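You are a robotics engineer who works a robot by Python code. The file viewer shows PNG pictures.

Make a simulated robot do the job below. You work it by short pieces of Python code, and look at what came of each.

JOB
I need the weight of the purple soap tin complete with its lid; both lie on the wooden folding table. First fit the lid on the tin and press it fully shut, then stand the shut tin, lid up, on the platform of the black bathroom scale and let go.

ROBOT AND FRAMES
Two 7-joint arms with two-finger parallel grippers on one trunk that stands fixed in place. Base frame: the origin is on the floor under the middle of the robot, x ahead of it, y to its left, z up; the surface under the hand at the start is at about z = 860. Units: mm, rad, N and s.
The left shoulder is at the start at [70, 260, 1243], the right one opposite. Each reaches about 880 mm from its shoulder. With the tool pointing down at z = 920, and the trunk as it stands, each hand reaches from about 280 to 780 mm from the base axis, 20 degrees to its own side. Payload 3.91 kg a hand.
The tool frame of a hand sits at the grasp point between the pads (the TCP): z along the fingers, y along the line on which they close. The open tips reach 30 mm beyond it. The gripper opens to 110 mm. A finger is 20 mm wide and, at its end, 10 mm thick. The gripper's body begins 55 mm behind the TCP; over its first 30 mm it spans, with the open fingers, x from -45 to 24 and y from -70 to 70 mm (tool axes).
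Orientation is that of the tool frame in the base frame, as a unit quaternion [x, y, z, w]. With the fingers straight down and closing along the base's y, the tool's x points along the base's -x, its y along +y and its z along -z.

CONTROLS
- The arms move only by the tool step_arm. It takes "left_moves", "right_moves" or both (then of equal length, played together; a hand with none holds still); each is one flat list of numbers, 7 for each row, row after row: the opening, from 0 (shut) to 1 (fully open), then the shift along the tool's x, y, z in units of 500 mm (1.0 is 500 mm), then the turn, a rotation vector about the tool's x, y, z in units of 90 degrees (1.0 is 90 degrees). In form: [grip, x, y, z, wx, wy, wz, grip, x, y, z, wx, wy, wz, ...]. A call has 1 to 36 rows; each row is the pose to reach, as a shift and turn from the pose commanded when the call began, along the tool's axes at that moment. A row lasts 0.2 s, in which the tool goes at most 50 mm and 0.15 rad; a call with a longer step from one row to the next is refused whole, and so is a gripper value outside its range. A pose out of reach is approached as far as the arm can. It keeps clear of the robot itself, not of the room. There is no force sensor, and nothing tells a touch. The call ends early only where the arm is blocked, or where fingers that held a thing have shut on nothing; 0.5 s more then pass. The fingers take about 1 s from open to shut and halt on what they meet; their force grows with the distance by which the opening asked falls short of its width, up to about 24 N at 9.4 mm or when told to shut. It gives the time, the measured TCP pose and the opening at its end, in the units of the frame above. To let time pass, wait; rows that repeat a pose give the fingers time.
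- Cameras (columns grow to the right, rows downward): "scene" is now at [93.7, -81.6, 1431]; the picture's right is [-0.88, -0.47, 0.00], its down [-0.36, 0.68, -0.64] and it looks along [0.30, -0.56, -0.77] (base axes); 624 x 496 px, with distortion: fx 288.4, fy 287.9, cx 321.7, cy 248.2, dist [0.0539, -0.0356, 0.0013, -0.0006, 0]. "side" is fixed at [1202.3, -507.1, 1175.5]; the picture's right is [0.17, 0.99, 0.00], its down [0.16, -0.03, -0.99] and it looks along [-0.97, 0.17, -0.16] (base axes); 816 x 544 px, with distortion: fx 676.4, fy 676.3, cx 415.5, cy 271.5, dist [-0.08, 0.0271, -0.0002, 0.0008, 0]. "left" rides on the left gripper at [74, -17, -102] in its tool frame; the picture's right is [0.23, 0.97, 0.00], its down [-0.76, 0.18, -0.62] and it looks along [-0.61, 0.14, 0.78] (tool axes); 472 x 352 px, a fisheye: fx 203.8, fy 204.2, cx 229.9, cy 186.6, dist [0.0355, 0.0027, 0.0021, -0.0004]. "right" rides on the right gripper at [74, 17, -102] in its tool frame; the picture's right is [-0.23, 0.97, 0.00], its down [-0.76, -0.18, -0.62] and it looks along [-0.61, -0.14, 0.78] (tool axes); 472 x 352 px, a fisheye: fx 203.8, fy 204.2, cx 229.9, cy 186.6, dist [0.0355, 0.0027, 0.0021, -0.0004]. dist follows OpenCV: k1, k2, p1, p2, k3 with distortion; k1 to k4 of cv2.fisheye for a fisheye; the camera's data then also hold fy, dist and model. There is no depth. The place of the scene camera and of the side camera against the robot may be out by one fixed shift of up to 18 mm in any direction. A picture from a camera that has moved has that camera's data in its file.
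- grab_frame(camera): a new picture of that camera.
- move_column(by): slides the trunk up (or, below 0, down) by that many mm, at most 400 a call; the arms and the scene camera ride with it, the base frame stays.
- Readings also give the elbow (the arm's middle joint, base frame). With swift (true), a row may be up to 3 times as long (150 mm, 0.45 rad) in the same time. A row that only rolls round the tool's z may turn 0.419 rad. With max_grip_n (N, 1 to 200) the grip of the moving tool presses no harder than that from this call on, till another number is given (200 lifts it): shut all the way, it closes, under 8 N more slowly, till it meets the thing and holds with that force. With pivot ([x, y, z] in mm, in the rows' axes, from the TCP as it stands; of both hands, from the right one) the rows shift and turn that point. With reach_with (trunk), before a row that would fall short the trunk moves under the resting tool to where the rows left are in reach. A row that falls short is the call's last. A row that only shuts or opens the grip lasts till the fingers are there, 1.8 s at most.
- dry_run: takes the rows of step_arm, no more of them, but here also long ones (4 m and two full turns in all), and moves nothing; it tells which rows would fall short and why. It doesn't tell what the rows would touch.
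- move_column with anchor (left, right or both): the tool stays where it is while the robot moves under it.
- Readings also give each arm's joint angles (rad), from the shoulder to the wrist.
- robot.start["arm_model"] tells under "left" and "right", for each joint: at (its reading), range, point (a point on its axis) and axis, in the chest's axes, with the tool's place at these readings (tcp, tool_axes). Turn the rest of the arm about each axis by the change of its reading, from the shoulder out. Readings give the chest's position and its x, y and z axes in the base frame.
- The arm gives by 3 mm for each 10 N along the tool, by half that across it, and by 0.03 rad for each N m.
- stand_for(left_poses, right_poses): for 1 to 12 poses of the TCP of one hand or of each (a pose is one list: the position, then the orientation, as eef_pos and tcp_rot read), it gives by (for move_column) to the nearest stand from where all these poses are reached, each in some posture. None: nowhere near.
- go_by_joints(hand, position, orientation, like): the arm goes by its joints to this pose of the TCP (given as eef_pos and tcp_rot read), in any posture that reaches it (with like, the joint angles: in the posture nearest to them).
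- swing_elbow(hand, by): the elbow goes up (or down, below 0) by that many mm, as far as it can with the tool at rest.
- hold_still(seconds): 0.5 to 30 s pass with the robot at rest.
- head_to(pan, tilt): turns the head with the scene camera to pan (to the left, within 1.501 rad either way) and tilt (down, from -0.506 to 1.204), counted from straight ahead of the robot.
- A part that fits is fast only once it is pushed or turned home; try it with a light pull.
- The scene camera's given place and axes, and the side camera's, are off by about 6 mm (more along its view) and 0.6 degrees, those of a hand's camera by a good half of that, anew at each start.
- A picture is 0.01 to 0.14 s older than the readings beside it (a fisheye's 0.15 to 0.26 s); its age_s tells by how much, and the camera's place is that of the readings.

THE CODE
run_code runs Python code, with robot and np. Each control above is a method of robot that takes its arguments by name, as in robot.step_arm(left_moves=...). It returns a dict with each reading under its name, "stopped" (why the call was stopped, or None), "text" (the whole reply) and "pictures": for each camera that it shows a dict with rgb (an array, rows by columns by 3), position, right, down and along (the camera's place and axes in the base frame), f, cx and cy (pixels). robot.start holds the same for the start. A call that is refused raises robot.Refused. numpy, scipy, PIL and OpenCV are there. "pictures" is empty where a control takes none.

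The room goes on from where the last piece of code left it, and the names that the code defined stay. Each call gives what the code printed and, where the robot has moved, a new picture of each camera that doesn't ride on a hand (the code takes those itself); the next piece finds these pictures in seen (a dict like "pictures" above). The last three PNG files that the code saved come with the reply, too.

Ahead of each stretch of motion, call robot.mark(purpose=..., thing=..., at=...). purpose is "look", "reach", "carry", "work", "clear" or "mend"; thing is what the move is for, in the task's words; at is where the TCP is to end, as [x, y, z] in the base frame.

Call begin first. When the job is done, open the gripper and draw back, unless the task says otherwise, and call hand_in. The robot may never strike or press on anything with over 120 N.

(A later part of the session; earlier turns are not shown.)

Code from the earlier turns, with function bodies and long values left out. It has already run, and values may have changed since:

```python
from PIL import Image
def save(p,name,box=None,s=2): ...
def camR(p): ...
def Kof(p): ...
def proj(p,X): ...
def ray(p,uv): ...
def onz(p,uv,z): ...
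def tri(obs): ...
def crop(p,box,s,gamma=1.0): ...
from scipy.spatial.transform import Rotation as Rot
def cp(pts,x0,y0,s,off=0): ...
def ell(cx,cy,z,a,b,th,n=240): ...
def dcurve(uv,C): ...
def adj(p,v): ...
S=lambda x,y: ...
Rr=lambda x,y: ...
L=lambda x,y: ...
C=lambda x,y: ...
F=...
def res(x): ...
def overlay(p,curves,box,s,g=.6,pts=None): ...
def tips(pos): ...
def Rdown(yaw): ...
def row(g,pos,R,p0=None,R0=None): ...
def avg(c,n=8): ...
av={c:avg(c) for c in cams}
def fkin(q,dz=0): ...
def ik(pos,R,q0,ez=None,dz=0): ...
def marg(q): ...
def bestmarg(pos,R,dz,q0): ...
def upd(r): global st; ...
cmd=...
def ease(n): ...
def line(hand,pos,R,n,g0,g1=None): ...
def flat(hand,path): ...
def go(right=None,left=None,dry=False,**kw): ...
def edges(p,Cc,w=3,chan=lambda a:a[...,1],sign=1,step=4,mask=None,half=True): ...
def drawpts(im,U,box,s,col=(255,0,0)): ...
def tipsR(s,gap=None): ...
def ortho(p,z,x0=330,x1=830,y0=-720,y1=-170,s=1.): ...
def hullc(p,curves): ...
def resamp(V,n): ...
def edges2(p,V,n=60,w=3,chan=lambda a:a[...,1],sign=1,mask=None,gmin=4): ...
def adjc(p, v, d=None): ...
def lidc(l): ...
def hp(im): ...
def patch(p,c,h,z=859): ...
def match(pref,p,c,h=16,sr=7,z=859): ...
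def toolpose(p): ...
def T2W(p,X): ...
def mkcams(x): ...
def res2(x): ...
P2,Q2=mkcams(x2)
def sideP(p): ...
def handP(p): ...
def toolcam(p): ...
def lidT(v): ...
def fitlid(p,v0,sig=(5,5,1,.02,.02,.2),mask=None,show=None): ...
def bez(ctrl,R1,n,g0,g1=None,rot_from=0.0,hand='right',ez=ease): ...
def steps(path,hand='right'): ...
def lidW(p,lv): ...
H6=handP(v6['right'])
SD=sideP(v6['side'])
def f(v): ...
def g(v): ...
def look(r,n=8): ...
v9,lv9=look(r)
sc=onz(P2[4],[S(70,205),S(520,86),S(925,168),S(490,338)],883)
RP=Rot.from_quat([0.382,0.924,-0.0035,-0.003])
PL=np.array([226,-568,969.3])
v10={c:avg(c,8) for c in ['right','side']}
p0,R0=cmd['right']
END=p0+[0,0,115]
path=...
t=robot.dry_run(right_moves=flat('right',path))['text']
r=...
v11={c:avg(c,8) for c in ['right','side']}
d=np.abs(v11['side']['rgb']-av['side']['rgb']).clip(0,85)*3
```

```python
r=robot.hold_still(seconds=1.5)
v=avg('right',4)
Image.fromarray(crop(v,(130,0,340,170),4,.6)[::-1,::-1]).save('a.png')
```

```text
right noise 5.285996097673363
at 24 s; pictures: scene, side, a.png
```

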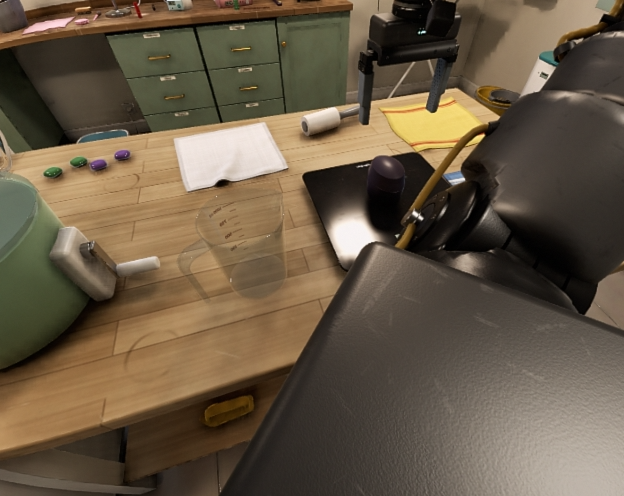

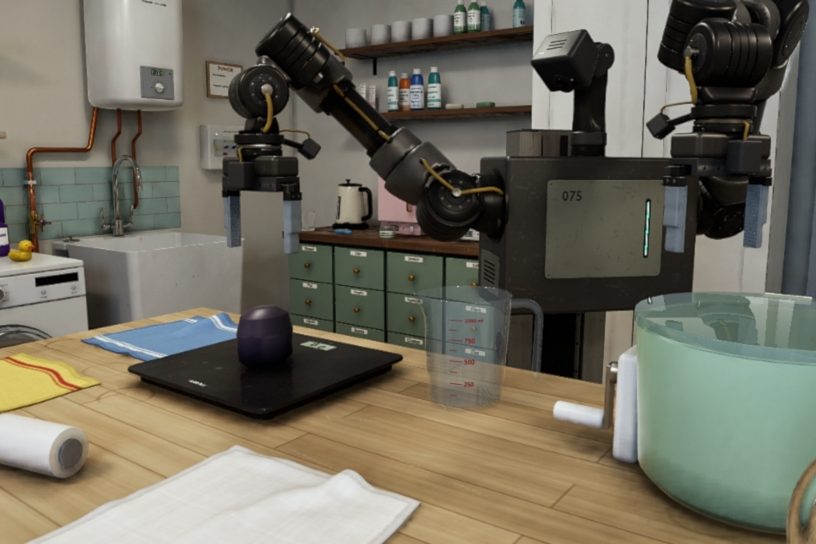

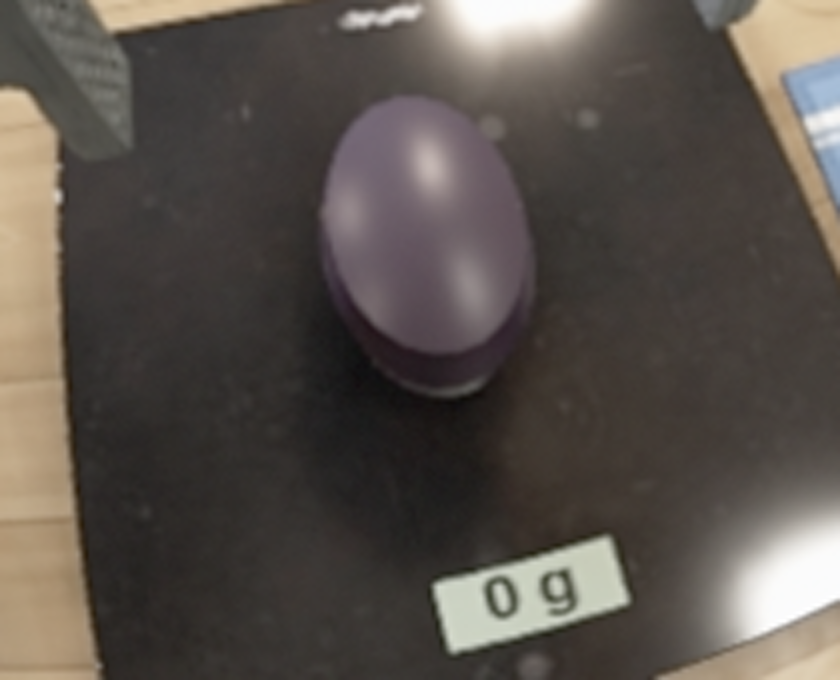

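Request:
hand_in()

```text
Handed in.
```

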